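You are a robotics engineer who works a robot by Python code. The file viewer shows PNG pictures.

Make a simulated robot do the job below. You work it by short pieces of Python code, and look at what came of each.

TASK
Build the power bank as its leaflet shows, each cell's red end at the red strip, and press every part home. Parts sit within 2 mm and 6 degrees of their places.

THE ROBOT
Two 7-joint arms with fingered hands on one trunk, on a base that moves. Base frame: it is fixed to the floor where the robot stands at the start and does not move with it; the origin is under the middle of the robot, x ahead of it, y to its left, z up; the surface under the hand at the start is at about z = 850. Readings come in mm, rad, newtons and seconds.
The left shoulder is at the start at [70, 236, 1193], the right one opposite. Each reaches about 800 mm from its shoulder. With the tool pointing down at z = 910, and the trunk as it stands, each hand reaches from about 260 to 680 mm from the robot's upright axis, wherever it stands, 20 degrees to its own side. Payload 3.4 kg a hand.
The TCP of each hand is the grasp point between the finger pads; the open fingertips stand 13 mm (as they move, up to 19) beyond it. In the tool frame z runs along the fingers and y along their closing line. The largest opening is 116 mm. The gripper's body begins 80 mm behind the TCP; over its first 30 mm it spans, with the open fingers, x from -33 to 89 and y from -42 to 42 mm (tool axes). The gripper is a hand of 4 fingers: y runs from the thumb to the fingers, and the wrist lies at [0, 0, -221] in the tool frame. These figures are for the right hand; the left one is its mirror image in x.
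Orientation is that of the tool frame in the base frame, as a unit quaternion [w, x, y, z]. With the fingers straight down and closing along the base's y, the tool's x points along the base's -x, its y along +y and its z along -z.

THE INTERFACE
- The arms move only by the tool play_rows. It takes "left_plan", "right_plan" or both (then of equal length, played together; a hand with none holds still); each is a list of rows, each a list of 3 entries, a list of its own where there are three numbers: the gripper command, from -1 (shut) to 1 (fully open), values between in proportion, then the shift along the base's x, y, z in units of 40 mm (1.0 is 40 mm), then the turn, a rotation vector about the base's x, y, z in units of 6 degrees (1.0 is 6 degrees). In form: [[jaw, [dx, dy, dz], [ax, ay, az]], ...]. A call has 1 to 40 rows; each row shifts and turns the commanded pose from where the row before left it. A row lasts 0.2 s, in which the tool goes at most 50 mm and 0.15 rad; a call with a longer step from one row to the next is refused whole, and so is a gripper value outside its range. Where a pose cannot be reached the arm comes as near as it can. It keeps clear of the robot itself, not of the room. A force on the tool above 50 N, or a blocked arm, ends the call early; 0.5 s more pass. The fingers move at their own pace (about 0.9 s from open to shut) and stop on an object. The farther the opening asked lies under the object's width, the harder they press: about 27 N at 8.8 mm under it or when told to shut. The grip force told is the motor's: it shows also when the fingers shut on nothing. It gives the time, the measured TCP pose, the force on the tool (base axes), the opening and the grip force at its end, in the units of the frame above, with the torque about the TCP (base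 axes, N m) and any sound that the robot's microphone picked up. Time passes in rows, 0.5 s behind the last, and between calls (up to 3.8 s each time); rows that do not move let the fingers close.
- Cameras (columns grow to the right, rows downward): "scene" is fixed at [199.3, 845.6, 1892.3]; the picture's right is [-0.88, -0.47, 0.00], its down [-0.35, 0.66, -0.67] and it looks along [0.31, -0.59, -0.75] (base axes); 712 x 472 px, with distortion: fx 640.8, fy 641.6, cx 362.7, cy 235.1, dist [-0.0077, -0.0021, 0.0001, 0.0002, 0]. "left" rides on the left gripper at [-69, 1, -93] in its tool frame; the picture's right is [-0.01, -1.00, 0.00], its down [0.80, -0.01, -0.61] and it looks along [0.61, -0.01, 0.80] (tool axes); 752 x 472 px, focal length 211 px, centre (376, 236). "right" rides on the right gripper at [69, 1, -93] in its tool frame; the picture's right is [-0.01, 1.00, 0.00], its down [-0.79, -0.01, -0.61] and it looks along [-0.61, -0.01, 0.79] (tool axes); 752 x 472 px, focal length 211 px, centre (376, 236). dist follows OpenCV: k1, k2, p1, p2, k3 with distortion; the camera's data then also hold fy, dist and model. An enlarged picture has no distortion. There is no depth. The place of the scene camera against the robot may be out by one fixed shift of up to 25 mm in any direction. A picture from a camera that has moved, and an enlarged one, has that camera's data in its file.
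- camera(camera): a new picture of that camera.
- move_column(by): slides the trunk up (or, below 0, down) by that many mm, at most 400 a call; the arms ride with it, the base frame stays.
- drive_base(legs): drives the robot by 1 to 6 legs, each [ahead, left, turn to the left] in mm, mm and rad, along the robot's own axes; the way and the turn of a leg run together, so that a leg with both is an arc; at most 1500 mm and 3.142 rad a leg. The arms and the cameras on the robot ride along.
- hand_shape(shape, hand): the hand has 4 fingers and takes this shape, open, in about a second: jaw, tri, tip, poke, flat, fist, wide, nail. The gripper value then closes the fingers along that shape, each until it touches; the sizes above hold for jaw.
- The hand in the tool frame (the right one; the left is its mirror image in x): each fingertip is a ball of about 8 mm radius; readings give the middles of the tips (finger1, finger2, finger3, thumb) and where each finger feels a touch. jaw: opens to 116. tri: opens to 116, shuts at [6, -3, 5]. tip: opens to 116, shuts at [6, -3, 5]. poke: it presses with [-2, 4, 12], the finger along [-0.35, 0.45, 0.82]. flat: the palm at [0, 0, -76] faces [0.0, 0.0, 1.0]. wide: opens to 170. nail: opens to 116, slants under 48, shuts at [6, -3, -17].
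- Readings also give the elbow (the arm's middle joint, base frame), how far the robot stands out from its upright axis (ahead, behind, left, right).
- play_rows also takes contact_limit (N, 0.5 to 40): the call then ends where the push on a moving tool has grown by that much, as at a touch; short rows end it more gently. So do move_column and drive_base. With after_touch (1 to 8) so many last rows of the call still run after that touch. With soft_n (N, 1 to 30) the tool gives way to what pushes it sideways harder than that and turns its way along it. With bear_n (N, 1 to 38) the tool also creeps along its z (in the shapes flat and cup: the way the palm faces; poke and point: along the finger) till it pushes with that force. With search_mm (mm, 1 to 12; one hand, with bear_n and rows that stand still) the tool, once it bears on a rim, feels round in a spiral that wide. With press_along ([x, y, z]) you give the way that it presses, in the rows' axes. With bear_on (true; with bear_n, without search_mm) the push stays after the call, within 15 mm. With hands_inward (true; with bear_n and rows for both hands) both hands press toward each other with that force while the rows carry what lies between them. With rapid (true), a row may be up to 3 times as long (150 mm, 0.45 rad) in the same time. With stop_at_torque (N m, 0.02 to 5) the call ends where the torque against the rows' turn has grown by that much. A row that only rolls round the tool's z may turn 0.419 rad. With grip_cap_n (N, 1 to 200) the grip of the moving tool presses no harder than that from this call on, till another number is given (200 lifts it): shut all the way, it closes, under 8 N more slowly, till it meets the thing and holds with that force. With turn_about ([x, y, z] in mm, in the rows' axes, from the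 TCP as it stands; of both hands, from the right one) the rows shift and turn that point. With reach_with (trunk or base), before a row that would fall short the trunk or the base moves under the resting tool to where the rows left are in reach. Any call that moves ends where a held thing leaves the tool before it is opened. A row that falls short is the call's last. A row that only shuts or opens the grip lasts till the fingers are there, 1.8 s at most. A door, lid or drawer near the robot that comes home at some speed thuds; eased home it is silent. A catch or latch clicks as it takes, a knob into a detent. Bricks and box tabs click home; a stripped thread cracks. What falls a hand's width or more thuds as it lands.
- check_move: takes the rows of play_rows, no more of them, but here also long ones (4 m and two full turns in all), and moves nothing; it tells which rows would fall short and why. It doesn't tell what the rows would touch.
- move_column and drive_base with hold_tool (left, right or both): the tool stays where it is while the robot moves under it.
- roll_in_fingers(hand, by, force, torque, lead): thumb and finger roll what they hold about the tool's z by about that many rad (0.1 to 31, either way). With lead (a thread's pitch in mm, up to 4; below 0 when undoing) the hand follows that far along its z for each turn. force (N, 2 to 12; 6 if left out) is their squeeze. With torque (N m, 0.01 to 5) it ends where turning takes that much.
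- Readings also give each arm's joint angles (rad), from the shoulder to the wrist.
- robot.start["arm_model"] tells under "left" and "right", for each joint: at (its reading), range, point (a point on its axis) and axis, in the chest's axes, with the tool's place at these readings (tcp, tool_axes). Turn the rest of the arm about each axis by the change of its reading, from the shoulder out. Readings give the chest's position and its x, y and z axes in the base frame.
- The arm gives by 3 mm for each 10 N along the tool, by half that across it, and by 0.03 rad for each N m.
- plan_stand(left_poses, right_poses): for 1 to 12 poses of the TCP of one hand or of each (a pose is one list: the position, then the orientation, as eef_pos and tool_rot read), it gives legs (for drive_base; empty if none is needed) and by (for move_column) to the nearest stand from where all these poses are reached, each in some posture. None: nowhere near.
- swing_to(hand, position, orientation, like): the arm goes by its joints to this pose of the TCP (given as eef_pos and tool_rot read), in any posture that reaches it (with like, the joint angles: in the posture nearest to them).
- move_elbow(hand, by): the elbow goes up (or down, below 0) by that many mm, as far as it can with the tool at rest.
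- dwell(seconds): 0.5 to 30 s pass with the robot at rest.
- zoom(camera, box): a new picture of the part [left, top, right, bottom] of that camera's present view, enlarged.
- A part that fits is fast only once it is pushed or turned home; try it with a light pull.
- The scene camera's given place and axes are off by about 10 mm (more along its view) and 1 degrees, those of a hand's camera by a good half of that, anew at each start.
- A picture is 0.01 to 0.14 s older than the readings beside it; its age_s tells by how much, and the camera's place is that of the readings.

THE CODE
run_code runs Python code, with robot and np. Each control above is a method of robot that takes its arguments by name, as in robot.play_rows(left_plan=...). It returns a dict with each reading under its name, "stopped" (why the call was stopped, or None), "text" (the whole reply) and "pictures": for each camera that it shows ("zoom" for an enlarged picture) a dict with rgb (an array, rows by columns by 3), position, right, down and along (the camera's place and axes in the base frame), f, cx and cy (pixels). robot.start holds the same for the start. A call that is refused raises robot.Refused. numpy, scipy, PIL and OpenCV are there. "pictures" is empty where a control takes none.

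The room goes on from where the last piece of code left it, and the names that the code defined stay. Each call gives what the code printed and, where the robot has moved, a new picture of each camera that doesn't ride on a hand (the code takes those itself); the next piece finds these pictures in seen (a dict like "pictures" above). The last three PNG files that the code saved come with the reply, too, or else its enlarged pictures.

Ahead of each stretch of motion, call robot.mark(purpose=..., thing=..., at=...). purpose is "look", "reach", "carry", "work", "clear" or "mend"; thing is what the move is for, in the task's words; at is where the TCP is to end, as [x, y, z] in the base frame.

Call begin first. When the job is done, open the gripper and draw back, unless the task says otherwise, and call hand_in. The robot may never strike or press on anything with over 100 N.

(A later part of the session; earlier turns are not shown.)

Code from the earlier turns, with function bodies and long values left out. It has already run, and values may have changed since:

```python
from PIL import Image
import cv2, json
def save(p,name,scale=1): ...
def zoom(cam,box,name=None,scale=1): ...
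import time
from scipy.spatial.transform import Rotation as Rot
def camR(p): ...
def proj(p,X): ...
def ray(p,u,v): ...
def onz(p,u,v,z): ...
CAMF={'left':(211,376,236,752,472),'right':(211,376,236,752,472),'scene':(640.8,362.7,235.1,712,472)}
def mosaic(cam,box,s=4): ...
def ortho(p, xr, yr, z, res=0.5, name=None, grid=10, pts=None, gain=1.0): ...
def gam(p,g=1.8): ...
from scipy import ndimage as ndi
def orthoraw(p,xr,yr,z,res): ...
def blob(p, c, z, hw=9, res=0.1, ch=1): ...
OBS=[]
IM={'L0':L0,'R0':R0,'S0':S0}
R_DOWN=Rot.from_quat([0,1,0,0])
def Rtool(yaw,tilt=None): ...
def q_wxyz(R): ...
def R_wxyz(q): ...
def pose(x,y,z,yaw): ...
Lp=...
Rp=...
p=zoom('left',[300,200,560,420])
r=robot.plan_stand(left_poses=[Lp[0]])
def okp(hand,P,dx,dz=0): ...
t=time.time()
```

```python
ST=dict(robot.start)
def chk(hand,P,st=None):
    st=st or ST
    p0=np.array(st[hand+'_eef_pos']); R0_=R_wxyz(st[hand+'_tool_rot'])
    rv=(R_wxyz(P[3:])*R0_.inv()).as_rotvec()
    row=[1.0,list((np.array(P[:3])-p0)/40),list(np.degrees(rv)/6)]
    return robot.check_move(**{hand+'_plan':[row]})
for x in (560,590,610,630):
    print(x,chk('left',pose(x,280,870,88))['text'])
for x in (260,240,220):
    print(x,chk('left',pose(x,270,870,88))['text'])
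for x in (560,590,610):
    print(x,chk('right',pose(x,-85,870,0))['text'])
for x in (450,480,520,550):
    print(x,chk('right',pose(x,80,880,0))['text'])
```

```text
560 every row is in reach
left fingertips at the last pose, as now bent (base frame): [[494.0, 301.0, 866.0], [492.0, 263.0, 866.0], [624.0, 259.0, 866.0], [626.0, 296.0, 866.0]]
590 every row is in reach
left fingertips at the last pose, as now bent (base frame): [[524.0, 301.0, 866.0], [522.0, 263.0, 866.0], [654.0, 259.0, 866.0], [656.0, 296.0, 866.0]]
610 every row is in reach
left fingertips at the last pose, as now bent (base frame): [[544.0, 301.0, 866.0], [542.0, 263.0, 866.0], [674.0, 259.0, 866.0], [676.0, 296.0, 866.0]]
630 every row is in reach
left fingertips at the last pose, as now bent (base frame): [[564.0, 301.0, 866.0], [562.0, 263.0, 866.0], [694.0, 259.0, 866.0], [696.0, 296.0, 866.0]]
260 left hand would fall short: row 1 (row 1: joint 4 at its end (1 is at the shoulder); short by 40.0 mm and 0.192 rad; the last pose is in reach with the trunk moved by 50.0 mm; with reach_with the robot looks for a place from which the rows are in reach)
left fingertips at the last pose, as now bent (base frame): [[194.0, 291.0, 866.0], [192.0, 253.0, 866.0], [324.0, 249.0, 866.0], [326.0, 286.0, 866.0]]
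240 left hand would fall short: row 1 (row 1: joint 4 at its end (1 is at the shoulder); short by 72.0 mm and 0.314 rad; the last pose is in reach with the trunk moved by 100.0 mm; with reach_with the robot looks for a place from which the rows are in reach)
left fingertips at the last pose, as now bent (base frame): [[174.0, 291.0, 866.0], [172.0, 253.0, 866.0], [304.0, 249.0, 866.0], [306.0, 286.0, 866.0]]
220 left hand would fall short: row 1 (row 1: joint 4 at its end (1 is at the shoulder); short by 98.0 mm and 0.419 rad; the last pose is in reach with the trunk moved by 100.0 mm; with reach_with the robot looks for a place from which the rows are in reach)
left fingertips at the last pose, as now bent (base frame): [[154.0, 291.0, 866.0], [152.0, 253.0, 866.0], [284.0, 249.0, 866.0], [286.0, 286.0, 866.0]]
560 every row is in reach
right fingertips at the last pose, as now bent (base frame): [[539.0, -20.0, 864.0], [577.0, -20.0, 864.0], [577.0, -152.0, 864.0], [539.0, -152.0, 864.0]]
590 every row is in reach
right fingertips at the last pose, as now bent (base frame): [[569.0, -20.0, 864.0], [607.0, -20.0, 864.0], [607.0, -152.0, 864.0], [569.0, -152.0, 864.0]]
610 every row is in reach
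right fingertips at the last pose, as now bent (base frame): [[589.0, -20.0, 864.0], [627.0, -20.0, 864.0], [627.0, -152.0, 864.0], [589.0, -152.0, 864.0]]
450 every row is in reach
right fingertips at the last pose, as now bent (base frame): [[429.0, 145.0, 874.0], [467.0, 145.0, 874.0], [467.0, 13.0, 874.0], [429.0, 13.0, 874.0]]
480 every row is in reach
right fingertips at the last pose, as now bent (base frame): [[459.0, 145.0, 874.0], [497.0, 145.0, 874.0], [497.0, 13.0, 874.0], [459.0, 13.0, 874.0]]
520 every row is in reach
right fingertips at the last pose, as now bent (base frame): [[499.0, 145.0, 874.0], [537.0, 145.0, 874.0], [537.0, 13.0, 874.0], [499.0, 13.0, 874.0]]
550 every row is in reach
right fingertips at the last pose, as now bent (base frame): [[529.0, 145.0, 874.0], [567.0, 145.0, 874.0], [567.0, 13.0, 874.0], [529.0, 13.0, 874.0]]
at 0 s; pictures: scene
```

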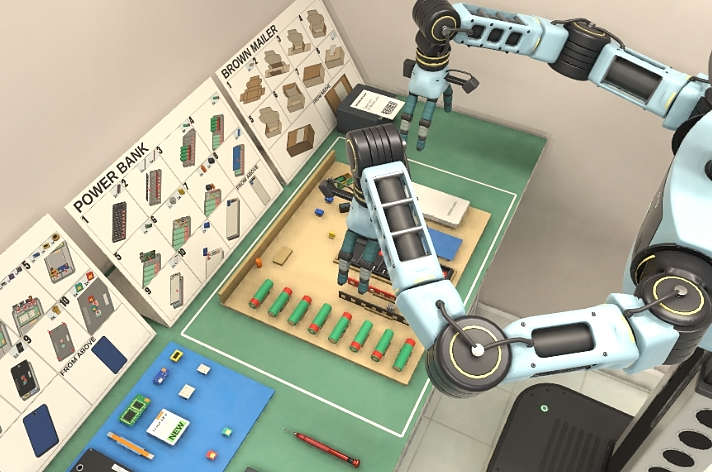

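```python
from scipy.spatial.transform import Slerp
def upd(r,show=True):
    for k,v in r.items():
        if k!='pictures': ST[k]=v
    if show: brief(r)
    return r
def yaw_of(hand):
    e=(R_wxyz(ST[hand+'_tool_rot'])*R_DOWN.inv()).as_euler('ZYX',degrees=True); return e
KNOWN=set(robot.start.keys())
def brief(r):
    print('t=%.1f stopped=%s'%(r.get('time',-1),r.get('stopped')))
    for h in ACTIVE:
        print(' ',h,'pos',r[h+'_eef_pos'],'ypr',np.round(yaw_of(h),2),'F',r[h+'_contact_force'],'M',r[h+'_moment'],'open',r[h+'_opening'],'grip',r[h+'_grip_force'],'elbow',r[h+'_elbow'])
    for k,v in r.items():
        if k not in KNOWN: print('  *',k,':',v)
ACTIVE=['left','right']
JAW={'left':1.0,'right':1.0}
def jw(mm): return float(np.clip(mm/58.0-1,-1,1))
def cur(hand): return np.array(ST[hand+'_eef_pos'],float),R_wxyz(ST[hand+'_tool_rot'])
def mkrows(hand,wps,v=40.,w=0.14,ease=True,n=None,smooth=0.6):
    # wps: list of (pos, Rotation|yaw|None, jaw|None); v mm per row, w rad per row
    p,R=cur(hand); P=[p];Rs=[R];J=[JAW[hand]]
    for a,b,c in wps:
        P.append(np.array(a,float)); Rs.append(Rs[-1] if b is None else (b if isinstance(b,Rot) else Rtool(b))); J.append(J[-1] if c is None else c)
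    T=[0]
    for i in range(1,len(P)):
        T.append(T[-1]+max(np.linalg.norm(P[i]-P[i-1])/v,(Rs[i]*Rs[i-1].inv()).magnitude()/w,0.02))
    T=np.array(T); tot=T[-1]; P=np.array(P)
    ramp=min(1.5,tot) if ease else 0
    N=n or max(1,int(np.ceil(tot+ramp)))
    tt=np.linspace(0,tot+ramp,N+1)
    if ramp>0:
        s=np.where(tt<ramp,tt**2/(2*ramp),np.where(tt>tot,tot-(tot+ramp-tt)**2/(2*ramp),tt-ramp/2))
    else: s=tt
    s=np.clip(s,0,tot)
    def pos(u): return np.stack([np.interp(u,T,P[:,k]) for k in range(3)],-1)
    PP=pos(s)
    if len(P)>2 and smooth>0:
        for i in range(1,N):
            h=min(smooth,s[i],tot-s[i]); PP[i]=pos(np.linspace(s[i]-h,s[i]+h,9)).mean(0)
    RR=Slerp(T,Rot.concatenate(Rs))(s); JJ=np.interp(s,T,J)
    rows=[]
    for i in range(1,N+1):
        rows.append([float(JJ[i]),[float(x) for x in (PP[i]-PP[i-1])/40],[float(x) for x in np.degrees((RR[i]*RR[i-1].inv()).as_rotvec())/6]])
    return rows
def play(left=None,right=None,show=True,**kw):
    a={}
    if left and right:
        while len(left)<len(right): left=left+[[left[-1][0],[0,0,0],[0,0,0]]]
        while len(right)<len(left): right=right+[[right[-1][0],[0,0,0],[0,0,0]]]
    if left: a['left_plan']=left; JAW['left']=left[-1][0]
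    if right: a['right_plan']=right; JAW['right']=right[-1][0]
    r=robot.play_rows(**a,**kw); LOG.append((a,kw,r.get('text')))
    return upd(r,show)
LOG=[]
def go(hand,wps,v=40.,w=0.14,ease=True,show=True,extra=None,**kw):
    rows=mkrows(hand,wps,v,w,ease)
    if extra: rows=rows+extra
    return play(**{hand:rows},show=show,**kw)
def still(j,n=1): return [[float(j),[0,0,0],[0,0,0]] for _ in range(n)]
for P in [pose(535,38,930,-2),pose(535,38,875,-2),pose(430,72,920,88),pose(500,72,920,-92),pose(415,270,900,-92)]:
    print(chk('left',P)['text'].split('\n')[0])
print(onz(seen['scene'],548,138,850))
```

```text
every row is in reach
every row is in reach
every row is in reach
every row is in reach
every row is in reach
[ 375.04903066 -485.38313212  850.        ]
at 0 s; pictures: scene
```

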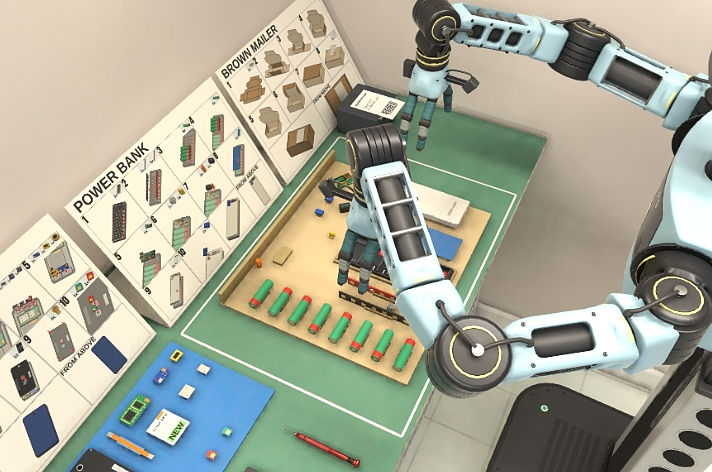

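```python
def snap(name,cam,box=None,s=4):
    f0,cx0,cy0,W,H=CAMF[cam]
    m=mosaic(cam,box or [0,0,W,H],s)
    if cam!='scene':
        m['tcp']=np.array(ST[cam+'_eef_pos']); m['R']=R_wxyz(ST[cam+'_tool_rot']); m['tips']=np.array(ST[cam+'_fingertips'])
    IM[name]=m; return m
t=time.time()
snap('L0f','left',s=3); snap('R0f','right',s=3); print(time.time()-t)
robot.mark(purpose='reach',thing='black strip',at=[535,201,950])
play(left=mkrows('left',[([535,201,950],-2,jw(30))],v=30),right=mkrows('right',[([555,-130,1085],0,jw(44))],v=10))
print(ST['left_fingertips'])
m=snap('L1','left',[150,0,752,330],4); save(m,'l.png',0.55)
m=snap('R1','right',[300,0,752,290],4); save(m,'r.png',0.7)
```

```text
42.189013719558716
t=2.9 stopped=None
  left pos [535.0, 201.0, 952.3] ypr [-2.06  0.23 -0.12] F [-0.4, 0.3, 0.5] M [-0.01, 0.03, -0.02] open 30.7 grip 0.1 elbow [296.8, 388.4, 1159.9]
  right pos [552.9, -131.5, 1084.9] ypr [-0.11  0.11 -0.11] F [-0.1, -0.2, -0.1] M [-0.03, 0.0, 0.0] open 43.2 grip 0.0 elbow [328.1, -323.8, 1224.8]
  * left joints allow a turn about the tool's z of : [2.094, -3.84]
  * right joints allow a turn about the tool's z of : [0.524, -5.236]
[[-18.5, 23.3, 4.6], [19.2, 22.4, 4.6], [19.3, -22.3, 4.5], [-19.3, -22.8, 3.8]]
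at 3 s; pictures: scene, l.png, r.png
```

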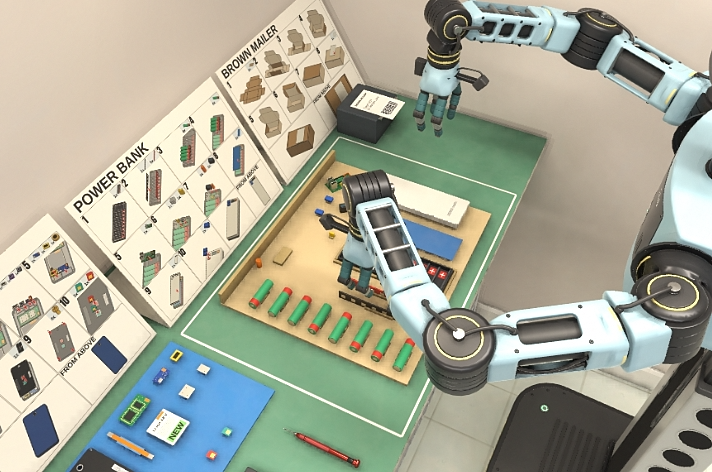

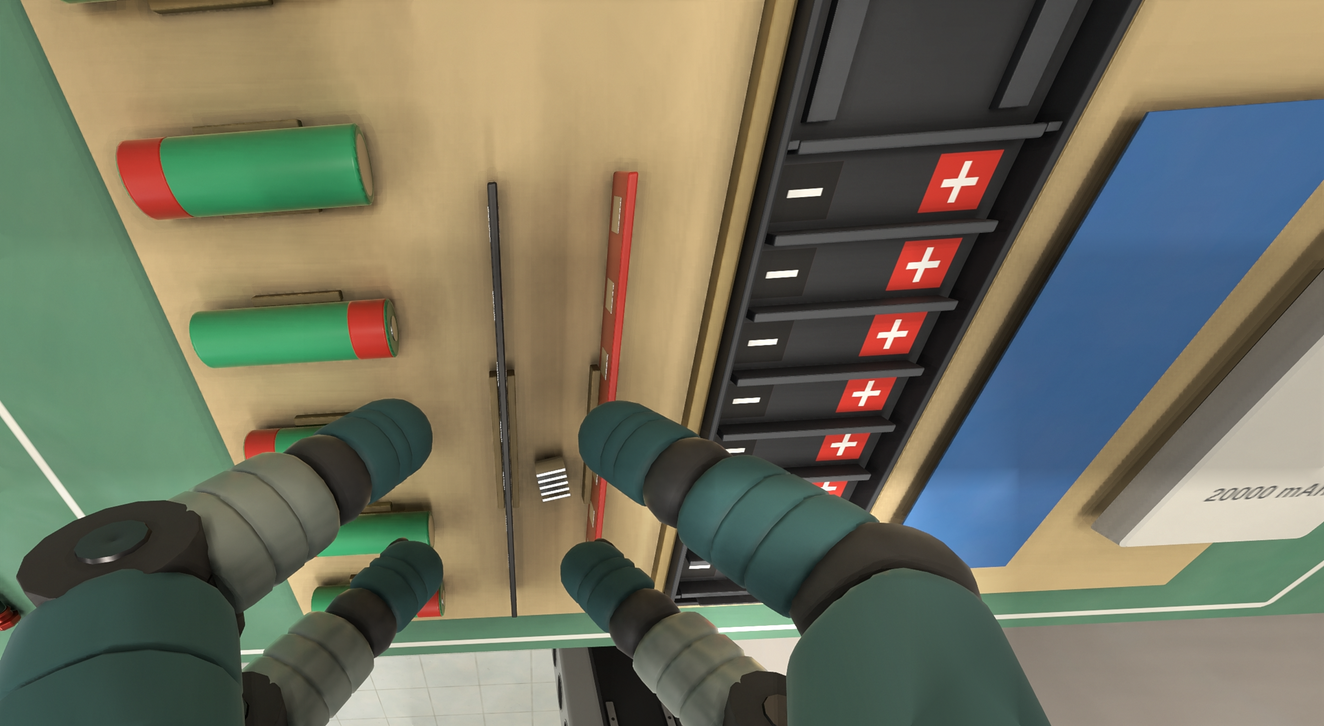

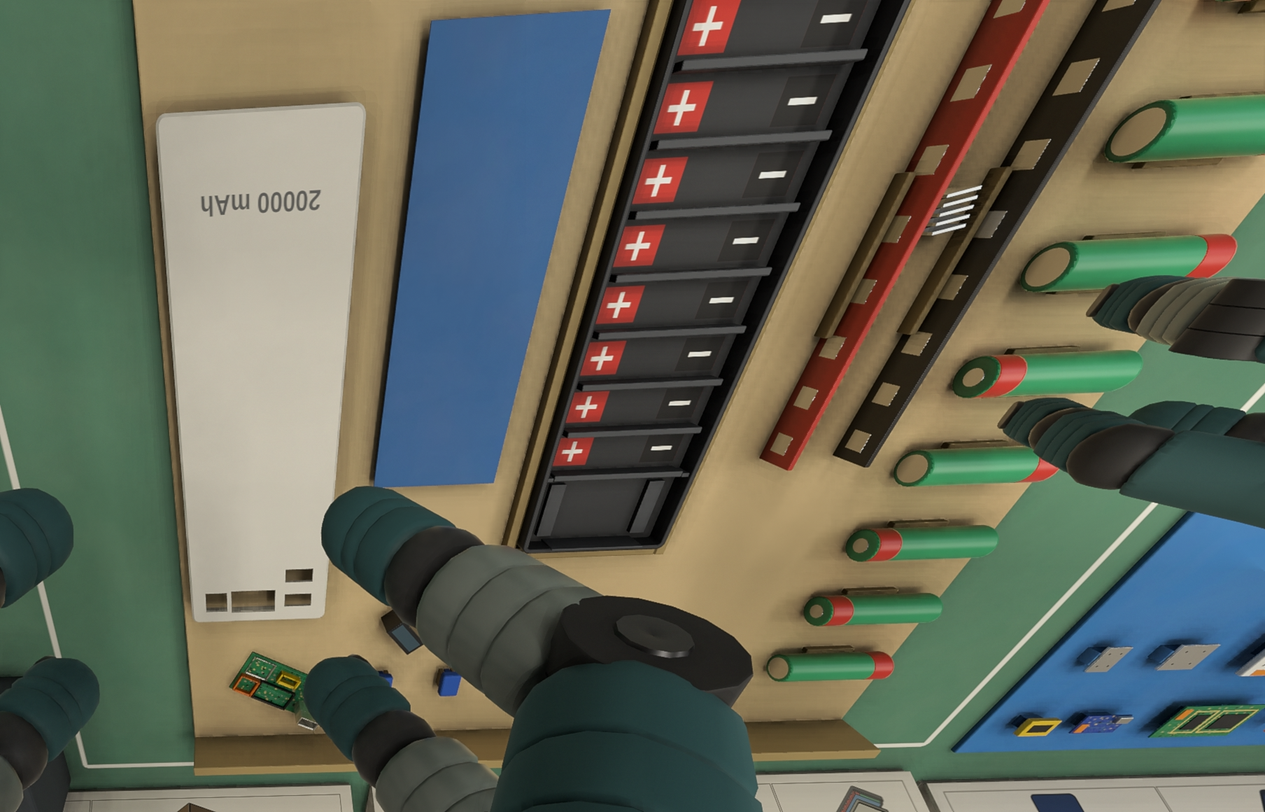

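```python
for k,c in (('L0','left'),('R0','right')):
    IM[k]['tcp']=IM[k+'f']['tcp']; IM[k]['R']=IM[k+'f']['R']
for k in ('L0','L1','R0','R1'):
    m=IM[k]; Ri=m['R'].inv()
    print(k,np.round(Ri.apply(m['position']-m['tcp']),2),np.round(Ri.apply(camR(m)),4).tolist())
for i in range(8):
    for nm,im,c in [('p','L1',(432+23.35*i,47+0.85*i)),('m','L1',(430.5+23.35*i,95+0.8*i)),('p','R1',(431+22.6*i,57+0.7*i)),('m','R1',(429.5+22.6*i,104+0.75*i))]:
        b=blob(IM[im],c,856)
        if b is None: print(nm,i,im,None); continue
        ok=abs(b[2]/(41 if nm=='p' else 22.5)-1)<0.13
        print(nm,i,im,np.round(b[1],2),round(b[2],1),ok)
        if ok: OBS.append((im,nm+str(i),*b[0]))
ortho(IM['L1'],[380,660],[-180,340],856,0.4,'z2.png',20)
ortho(IM['R1'],[400,860],[-180,340],856,0.4,'z3.png',20)
```

```text
L0 [-68.9   1.4 -93.1] [[-0.0091, -1.0, 0.0018], [0.7936, -0.0084, -0.6083], [0.6083, -0.0041, 0.7936]]
L1 [-68.82  -1.4  -91.87] [[-0.0105, -1.0, -0.0025], [0.796, -0.0069, -0.6052], [0.6052, -0.0083, 0.796]]
R0 [ 68.79   0.9  -92.56] [[-0.0102, 1.0, 0.0008], [-0.7953, -0.0076, -0.6062], [-0.6061, -0.0068, 0.7954]]
R1 [ 68.39   0.88 -92.97] [[-0.0096, 0.9999, -0.0007], [-0.7948, -0.0081, -0.6069], [-0.6068, -0.0052, 0.7948]]
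p 0 L1 None
m 0 L1 [423.43  88.43] 27.4 False
p 0 R1 [431.34  56.49] 39.4 True
m 0 R1 [429.86 103.43] 21.3 True
p 1 L1 None
m 1 L1 None
p 1 R1 [453.94  57.28] 39.4 True
m 1 R1 [452.47 104.23] 21.3 True
p 2 L1 [475.07  38.59] 21.3 False
m 2 L1 None
p 2 R1 [476.58  58.09] 39.4 True
m 2 R1 [475.1  105.04] 21.8 True
p 3 L1 [498.26  41.02] 45.6 True
m 3 L1 [496.63  89.42] 17.6 False
p 3 R1 [499.2   58.89] 40.0 True
m 3 R1 [497.75 105.89] 21.6 True
p 4 L1 [522.59  41.88] 45.6 True
m 4 L1 [520.84  91.87] 25.0 True
p 4 R1 [521.92  59.67] 39.3 True
m 4 R1 [520.43 106.69] 21.9 True
p 5 L1 [546.85  42.76] 45.4 True
m 5 L1 [545.14  92.71] 24.7 True
p 5 R1 [544.61  60.47] 39.4 True
m 5 R1 [543.11 107.51] 22.5 True
p 6 L1 [571.06  43.64] 45.0 True
m 6 L1 [569.41  93.54] 24.2 True
p 6 R1 [567.33  61.25] 40.3 True
m 6 R1 [565.83 108.32] 22.2 True
p 7 L1 [595.27  44.48] 44.3 True
m 7 L1 [593.64  94.38] 24.1 True
p 7 R1 [590.02  62.08] 40.1 True
m 7 R1 [588.57 109.15] 22.7 True
at 3 s; pictures: z2.png, z3.png
```

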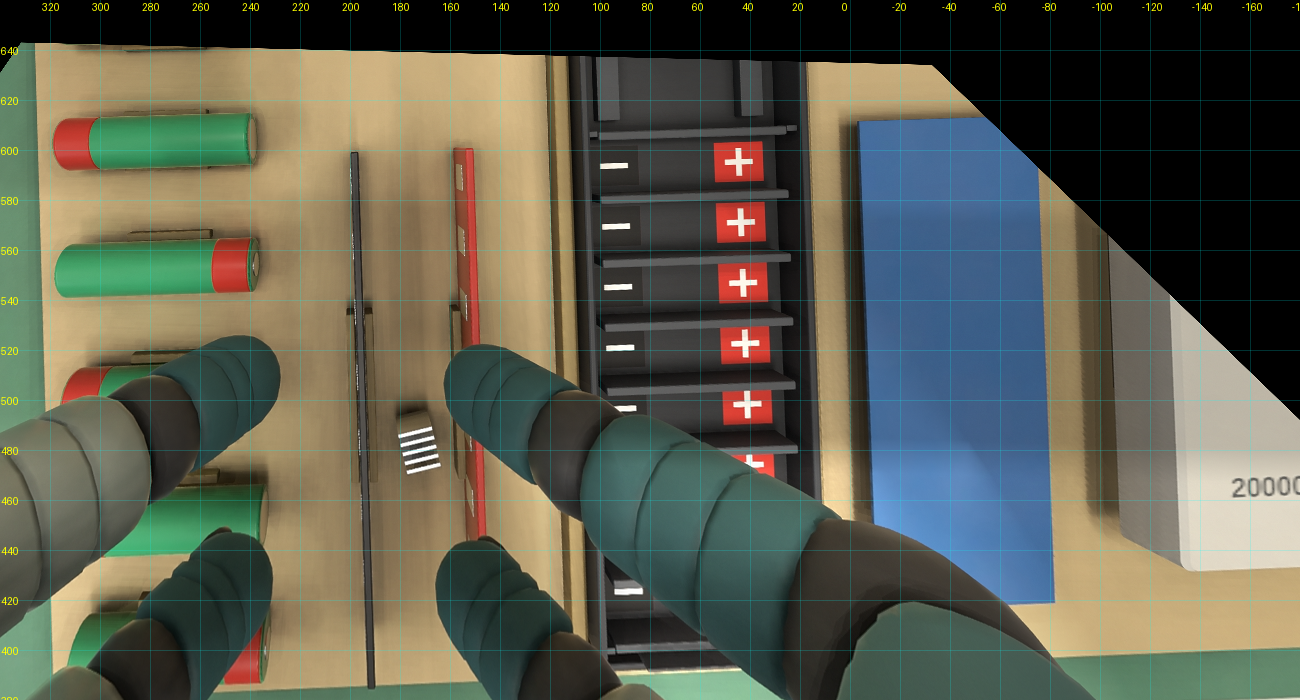

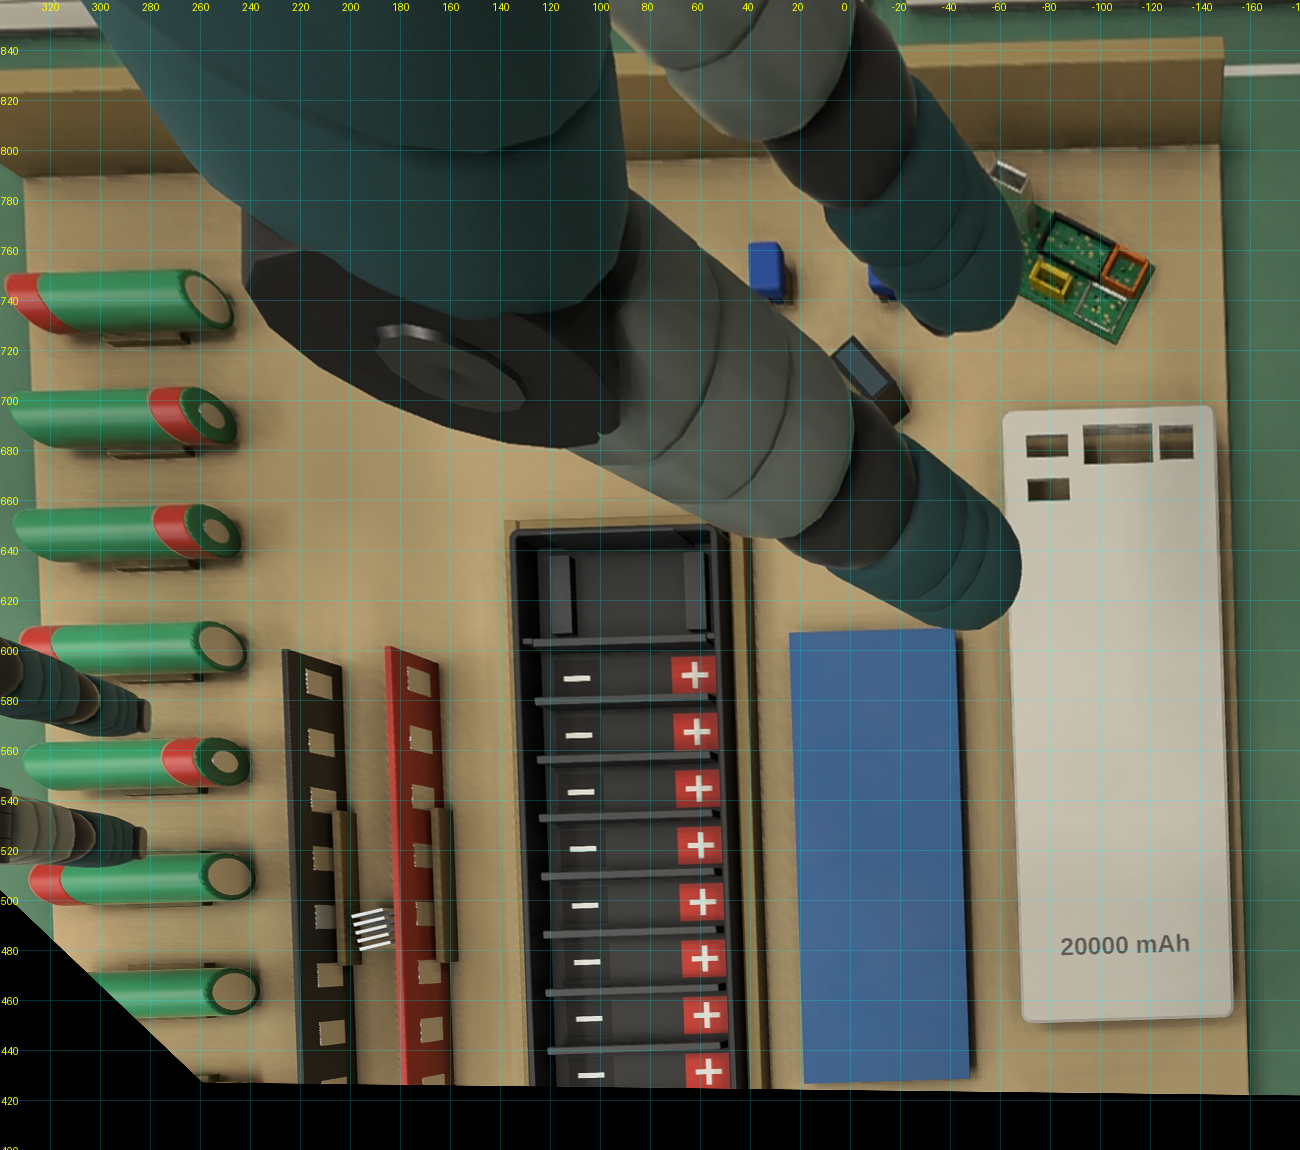

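```python
r=robot.camera(camera='left'); print(r['text']); print(r.keys()); print({k:v for k,v in r['pictures']['left'].items() if k!='rgb'})
print(IM['L1']['position'],IM['L1']['tcp'])
print(LOG[-1][2])
print(np.sum([r_[1] for r_ in LOG[-1][0]['left_plan']],0)*40)
r=robot.check_move(left_plan=still(JAW['left'])); print(r['text'])
```

```text
taken
dict_keys(['stopped', 'text', 'taken', 'pictures'])
{'position': array([ 604.1,  197.3, 1043.9]), 'right': array([-0.0255, -0.9997,  0.0045]), 'down': array([-0.7933,  0.0229,  0.6084]), 'along': array([-0.6083,  0.012 , -0.7936]), 'f': 211.0, 'cx': 376.0, 'cy': 236.0, 'age_s': 0.029}
[ 604.1  197.3 1043.9] [535.  201.  952.3]
time: 2.9
left_eef_pos: [535.0, 201.0, 952.3]
left_tool_rot: [-0.002, 0.018, 1.0, -0.001]
left_contact_force: [-0.4, 0.3, 0.5]
left_moment: [-0.01, 0.03, -0.02]
left_opening: 30.7
left_grip_force: 0.1
left_shape: jaw
left_fingertips: [[-18.5, 23.3, 4.6], [19.2, 22.4, 4.6], [19.3, -22.3, 4.5], [-19.3, -22.8, 3.8]]
left_joint angles: [1.388, 0.702, -1.374, 1.491, -1.716, 1.635, -0.836]
left_elbow: [296.8, 388.4, 1159.9]
right_eef_pos: [552.9, -131.5, 1084.9]
right_tool_rot: [-0.001, 0.001, 1.0, -0.001]
right_contact_force: [-0.1, -0.2, -0.1]
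right_moment: [-0.03, 0.0, 0.0]
right_opening: 43.2
right_grip_force: 0.0
right_shape: jaw
right_fingertips: [[19.1, 30.0, 5.1], [-19.2, 29.5, 5.9], [-19.5, -30.0, 4.8], [18.8, -30.5, 4.9]]
right_joint angles: [1.672, 0.431, -1.361, 1.239, -1.567, 1.838, 2.389]
right_elbow: [328.1, -323.8, 1224.8]
left joints allow a turn about the tool's z of: [2.094, -3.84]
right joints allow a turn about the tool's z of: [0.524, -5.236]
trunk travel left (down, up): [-700.0, 240.0]
robot x, y, heading: [2.3, 0.2, -0.0]
stands out: [631.0, 263.0, 462.0, 397.0]
chest position: [4.6, 0.6, 1196.3]
chest axes: [[1.0, 0.0, -0.0035], [0.0, 1.0, -0.0003], [0.0035, 0.0003, 1.0]]
[  31.3  -39.4 -133.5]
every row is in reach
left fingertips at the last pose, as now bent (base frame): [[554.0, 223.0, 946.0], [516.0, 224.0, 946.0], [514.0, 178.0, 946.0], [552.0, 177.0, 947.0]]
at 3 s; pictures: scene
```

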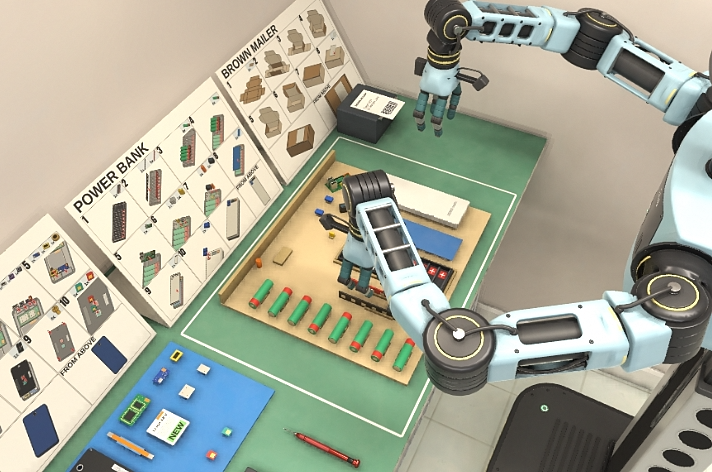

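```python
def crop(p,box,scale=1.0,g=1.0):
    x0,y0,x1,y1=[int(round(b)) for b in box]
    H,W=p['rgb'].shape[:2]
    M=np.array([[scale,0,-x0*scale+0.5*scale-0.5],[0,scale,-y0*scale+0.5*scale-0.5]],float)
    im=cv2.warpAffine(p['rgb'],M,(int((x1-x0)*scale),int((y1-y0)*scale)),flags=cv2.INTER_CUBIC)
    q=dict(p); q['rgb']=gam(im,g) if g!=1 else im; q['f']=p['f']*scale; q['cx']=(p['cx']-x0)*scale; q['cy']=(p['cy']-y0)*scale
    return q
def draw(p,lines=(),pts=(),name=None,col=(255,0,255),ticks=0):
    im=np.ascontiguousarray(p['rgb']).copy()
    for L in lines:
        c=col
        if isinstance(L,tuple): L,c=L
        uv=(proj(p,np.array(L))-0.5)*16
        cv2.polylines(im,[np.round(uv).astype(np.int32)],False,c,1,cv2.LINE_AA,4)
    for X in pts:
        u,v=proj(p,X)-0.5; cv2.drawMarker(im,(int(round(u)),int(round(v))),col,cv2.MARKER_CROSS,11,1)
    if ticks:
        for u in range(0,im.shape[1],ticks): cv2.line(im,(u,0),(u,8),(255,255,0)); cv2.putText(im,str(u),(u+2,18),0,0.35,(255,255,0))
        for v in range(0,im.shape[0],ticks): cv2.line(im,(0,v),(8,v),(255,255,0)); cv2.putText(im,str(v),(10,v+4),0,0.35,(255,255,0))
    if name: Image.fromarray(im).save(name)
    return im
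def sphere(p,C,r):
    d=np.array(C)-p['position']; D=np.linalg.norm(d); d/=D
    a=np.cross(d,[0.3,0.5,0.8]); a/=np.linalg.norm(a); b=np.cross(d,a)
    t=np.linspace(0,2*np.pi,60); rr=r*np.sqrt(1-(r/D)**2)
    return C-d*r*r/D+rr*(np.outer(np.cos(t),a)+np.outer(np.sin(t),b))
MOUNT0={'left':(np.array([-69,1,-93.]),np.array([[-0.0098,-1.0,0],[0.7948,-0.0077,-0.6068],[0.6068,-0.0062,0.7948]])),
        'right':(np.array([68.8,1,-92.8]),np.array([[-0.0099,1.0,0],[-0.795,-0.0078,-0.6065],[-0.6065,-0.006,0.795]]))}
def toolcam(m,mount):
    q=dict(m); q['position']=mount[0]; q['right'],q['down'],q['along']=mount[1]; return q
q=crop(toolcam(IM['L1'],MOUNT0['left']),[500,650,1350,1200],1.5,1.5)
draw(q,[sphere(q,t,8) for t in IM['L1']['tips']],name='z1.png',ticks=50)
q=crop(toolcam(IM['L0f'],MOUNT0['left']),[450,480,1800,950],1.0,1.5)
draw(q,[sphere(q,t,8) for t in IM['L0f']['tips']],name='z2.png',ticks=50)
q=crop(toolcam(IM['R0f'],MOUNT0['right']),[450,480,1800,950],1.0,1.5)
draw(q,[sphere(q,t,8) for t in IM['R0f']['tips']],name='z3.png',ticks=50)
```

```text
at 3 s; pictures: z1.png, z2.png, z3.png
```

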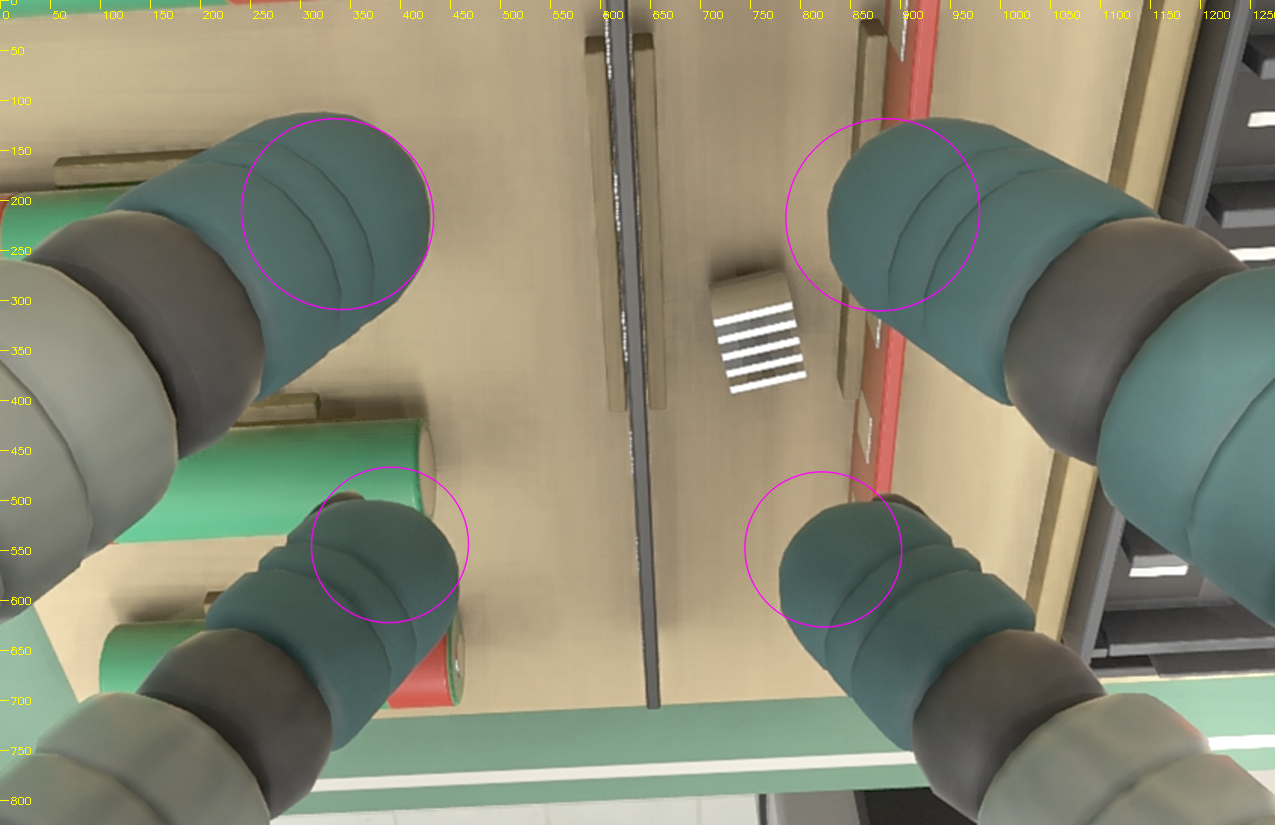

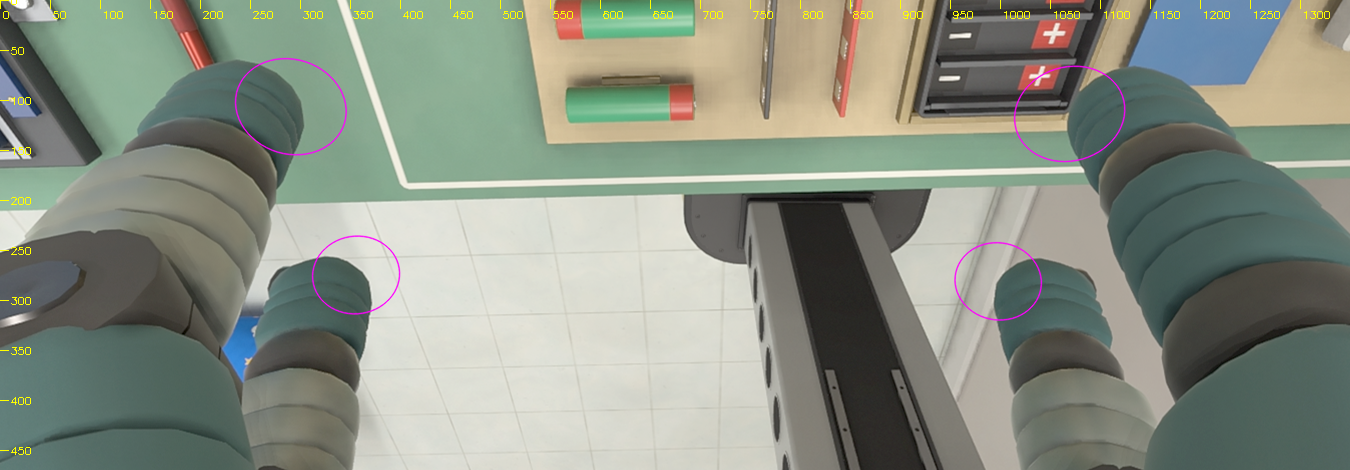

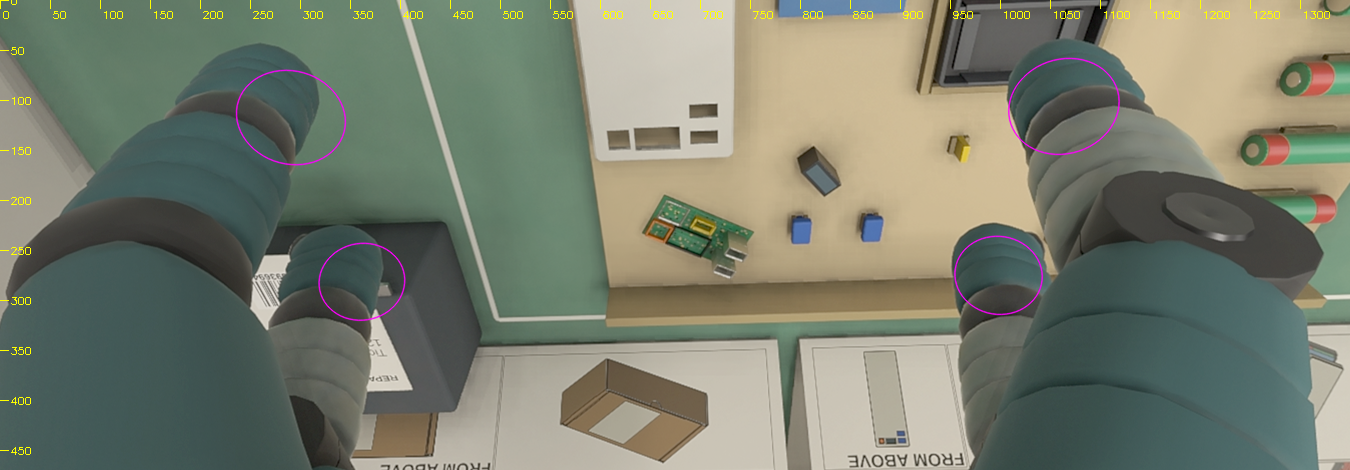

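```python
def radial(im,c,r0,angs,dr=0.3):
    a=ndi.gaussian_filter(im.astype(float),(1,1,0)); out=[]
    for t in np.radians(angs):
        rs=np.arange(r0*(1-dr),r0*(1+dr),0.25); u=c[0]+rs*np.cos(t); v=c[1]-rs*np.sin(t)
        pr=np.stack([ndi.map_coordinates(a[...,k],[v-.5,u-.5],order=1) for k in range(3)],-1)
        g=np.linalg.norm(np.gradient(pr,axis=0),axis=1); i=np.argmax(g); out.append((u[i],v[i]))
    return np.array(out)
SIL=[]
def addsil(name,box,scale,cs):
    m=IM[name]; q=crop(m,box,scale,1.5); im=q['rgb'].copy()
    qt=toolcam(q,MOUNT0[m['cam']])
    for c,r0,side in cs:
        angs=np.linspace(-25,95,13) if side=='L' else np.linspace(85,205,13)
        if r0<0: r0=-r0; angs=np.linspace(-25,70,10) if side=='L' else np.linspace(110,205,10)
        pts=radial(q['rgb'],c,r0,angs,0.22)
        k=np.argmin(np.linalg.norm(proj(qt,m['tips'])-np.array(c),axis=1))
        dirs=np.c_[(pts[:,0]-q['cx'])/q['f'],(pts[:,1]-q['cy'])/q['f'],np.ones(len(pts))]
        t=m['tips'][k]; op=np.abs(m['tips'][:,1]).mean()
        SIL.append((m['cam'],name,np.array([19*np.sign(t[0]),op*np.sign(t[1]),m['tips'][:,2].mean()]),dirs))
        for u,v in pts: cv2.circle(im,(int(u),int(v)),2,(255,0,255),-1)
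    return im
a=addsil('L1',[500,650,1350,1200],1.5,[((325,215),103,'L'),((932,220),103,'R'),((380,580),-80,'L'),((860,582),-80,'R')])
b=addsil('L0f',[450,480,1800,950],1.0,[((245,118),57,'L'),((1125,124),57,'R'),((326,302),-44,'L'),((1038,303),-44,'R')])
c=addsil('R0f',[450,480,1800,950],1.0,[((263,98),54,'L'),((1062,94),54,'R'),((339,268),-43,'L'),((995,267),-43,'R')])
save(a,'z1.png'); save(np.vstack([b,c]),'z2.png')
m=snap('R1f','right',[250,150,500,330],4)
q=crop(m,[0,0,1000,720],1.2,1.5); draw(q,name='z3.png',ticks=50)
```

```text
at 3 s; pictures: z1.png, z2.png, z3.png
```

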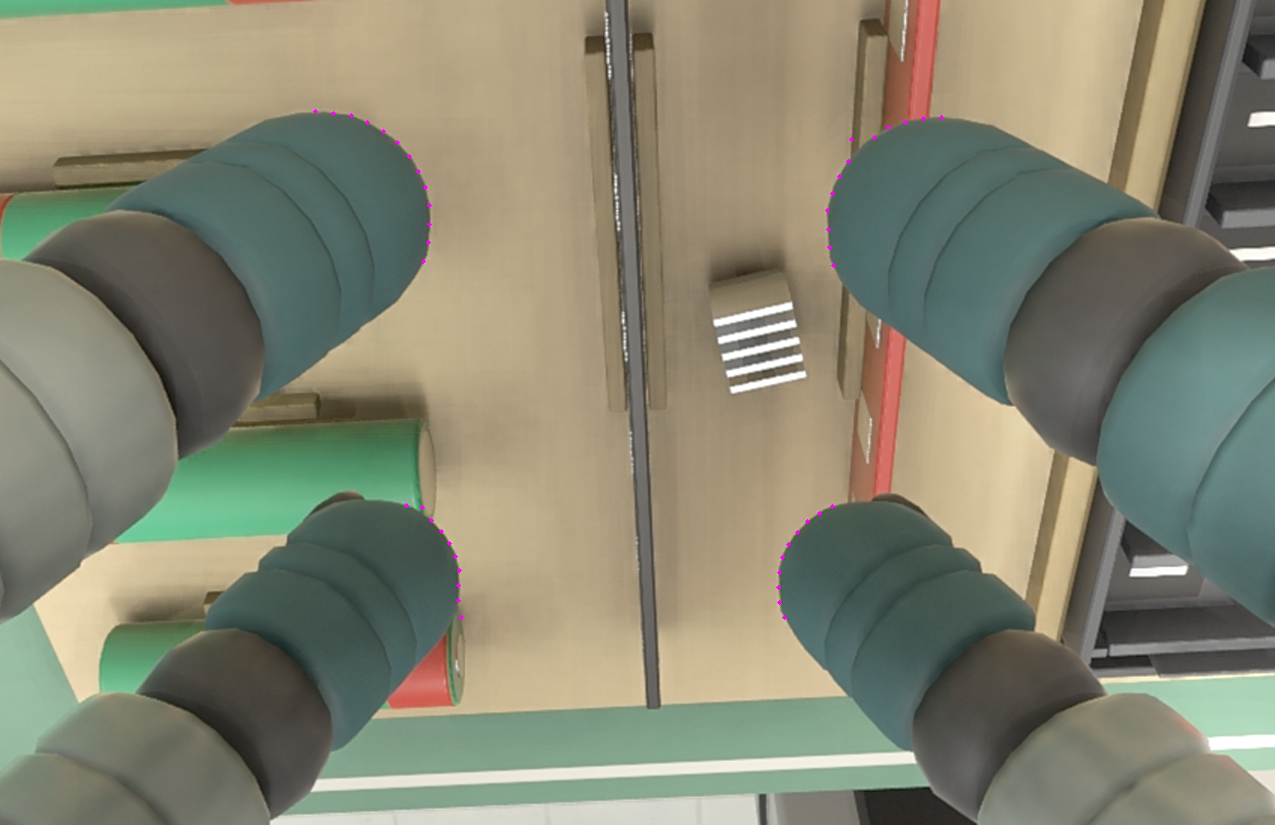

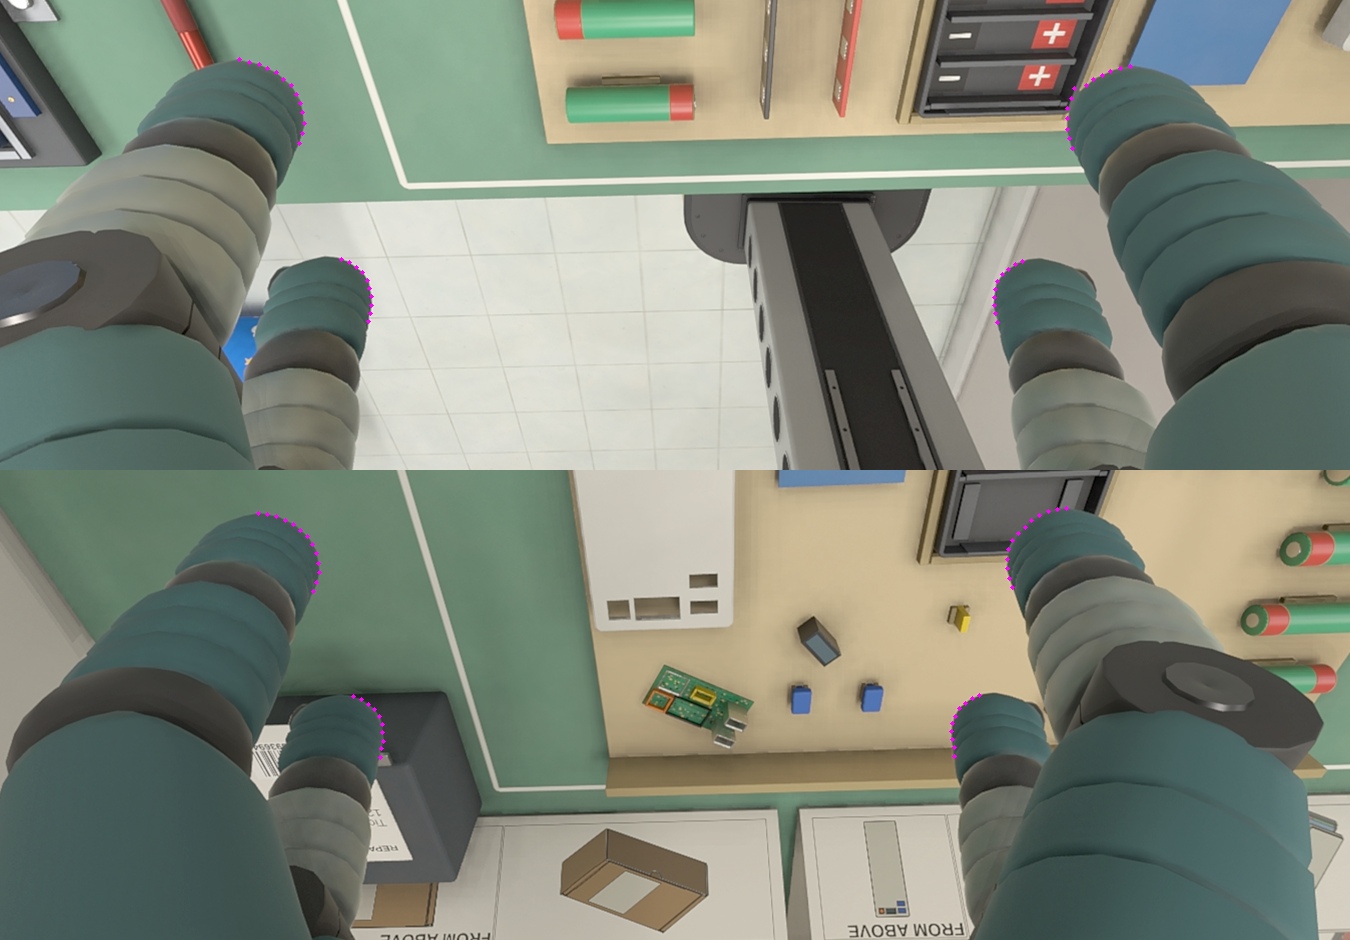

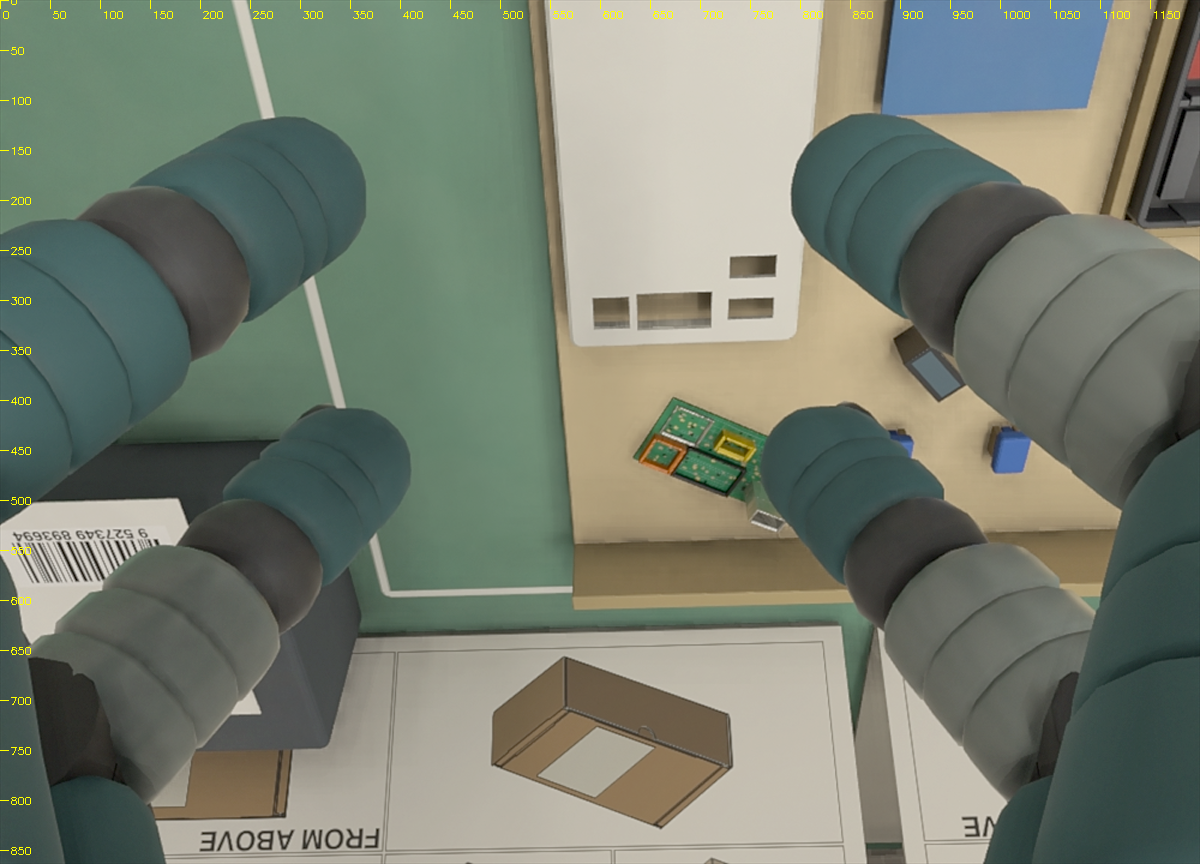

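```python
d=addsil('R1f',[0,0,1000,720],1.2,[((283,200),83,'L'),((875,196),83,'R'),((348,468),-62,'L'),((825,467),-62,'R')])
OBS=[o for o in OBS if not (o[0]=='L1' and o[1] in('m3',))]
S1=snap('S1','scene',[200,130,520,420],5)
ortho(S1,[380,840],[-200,340],856,0.42,'z1.png',20)
def corner(name,c,z=856,hw=6,res=0.1,win=2.5):
    p=IM[name]
    im=orthoraw(p,[c[0]-hw,c[0]+hw],[c[1]-hw,c[1]+hw],z,res).astype(np.float32)
    X=im.reshape(-1,3); X=X-X.mean(0); w=np.linalg.svd(X,full_matrices=False)[2][0]
    g=(im@w).astype(np.float32); g=cv2.GaussianBlur(g,(0,0),1.5)
    pt=np.array([[[hw/res-.5,hw/res-.5]]],np.float32); k=int(win/res)
    pt=cv2.cornerSubPix(g,pt,(k,k),(int(0.6/res),int(0.6/res)),(3,100,1e-3))[0,0]
    cc=(c[0]+hw-(pt[1]+.5)*res,c[1]+hw-(pt[0]+.5)*res)
    vis=im.astype(np.uint8).copy(); cv2.drawMarker(vis,(int(round(pt[0])),int(round(pt[1]))),(255,0,255),cv2.MARKER_CROSS,15,1)
    cv2.putText(vis,name,(2,12),0,0.4,(255,255,0))
    return proj(p,[cc[0],cc[1],z]),cc,vis
def sheet_of(vs,n=10):
    h,w=vs[0].shape[:2]; vs=list(vs)
    while len(vs)%n: vs.append(np.zeros_like(vs[0]))
    return np.vstack([np.hstack(vs[i:i+n]) for i in range(0,len(vs),n)])
```

```text
at 3 s; pictures: z1.png
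```

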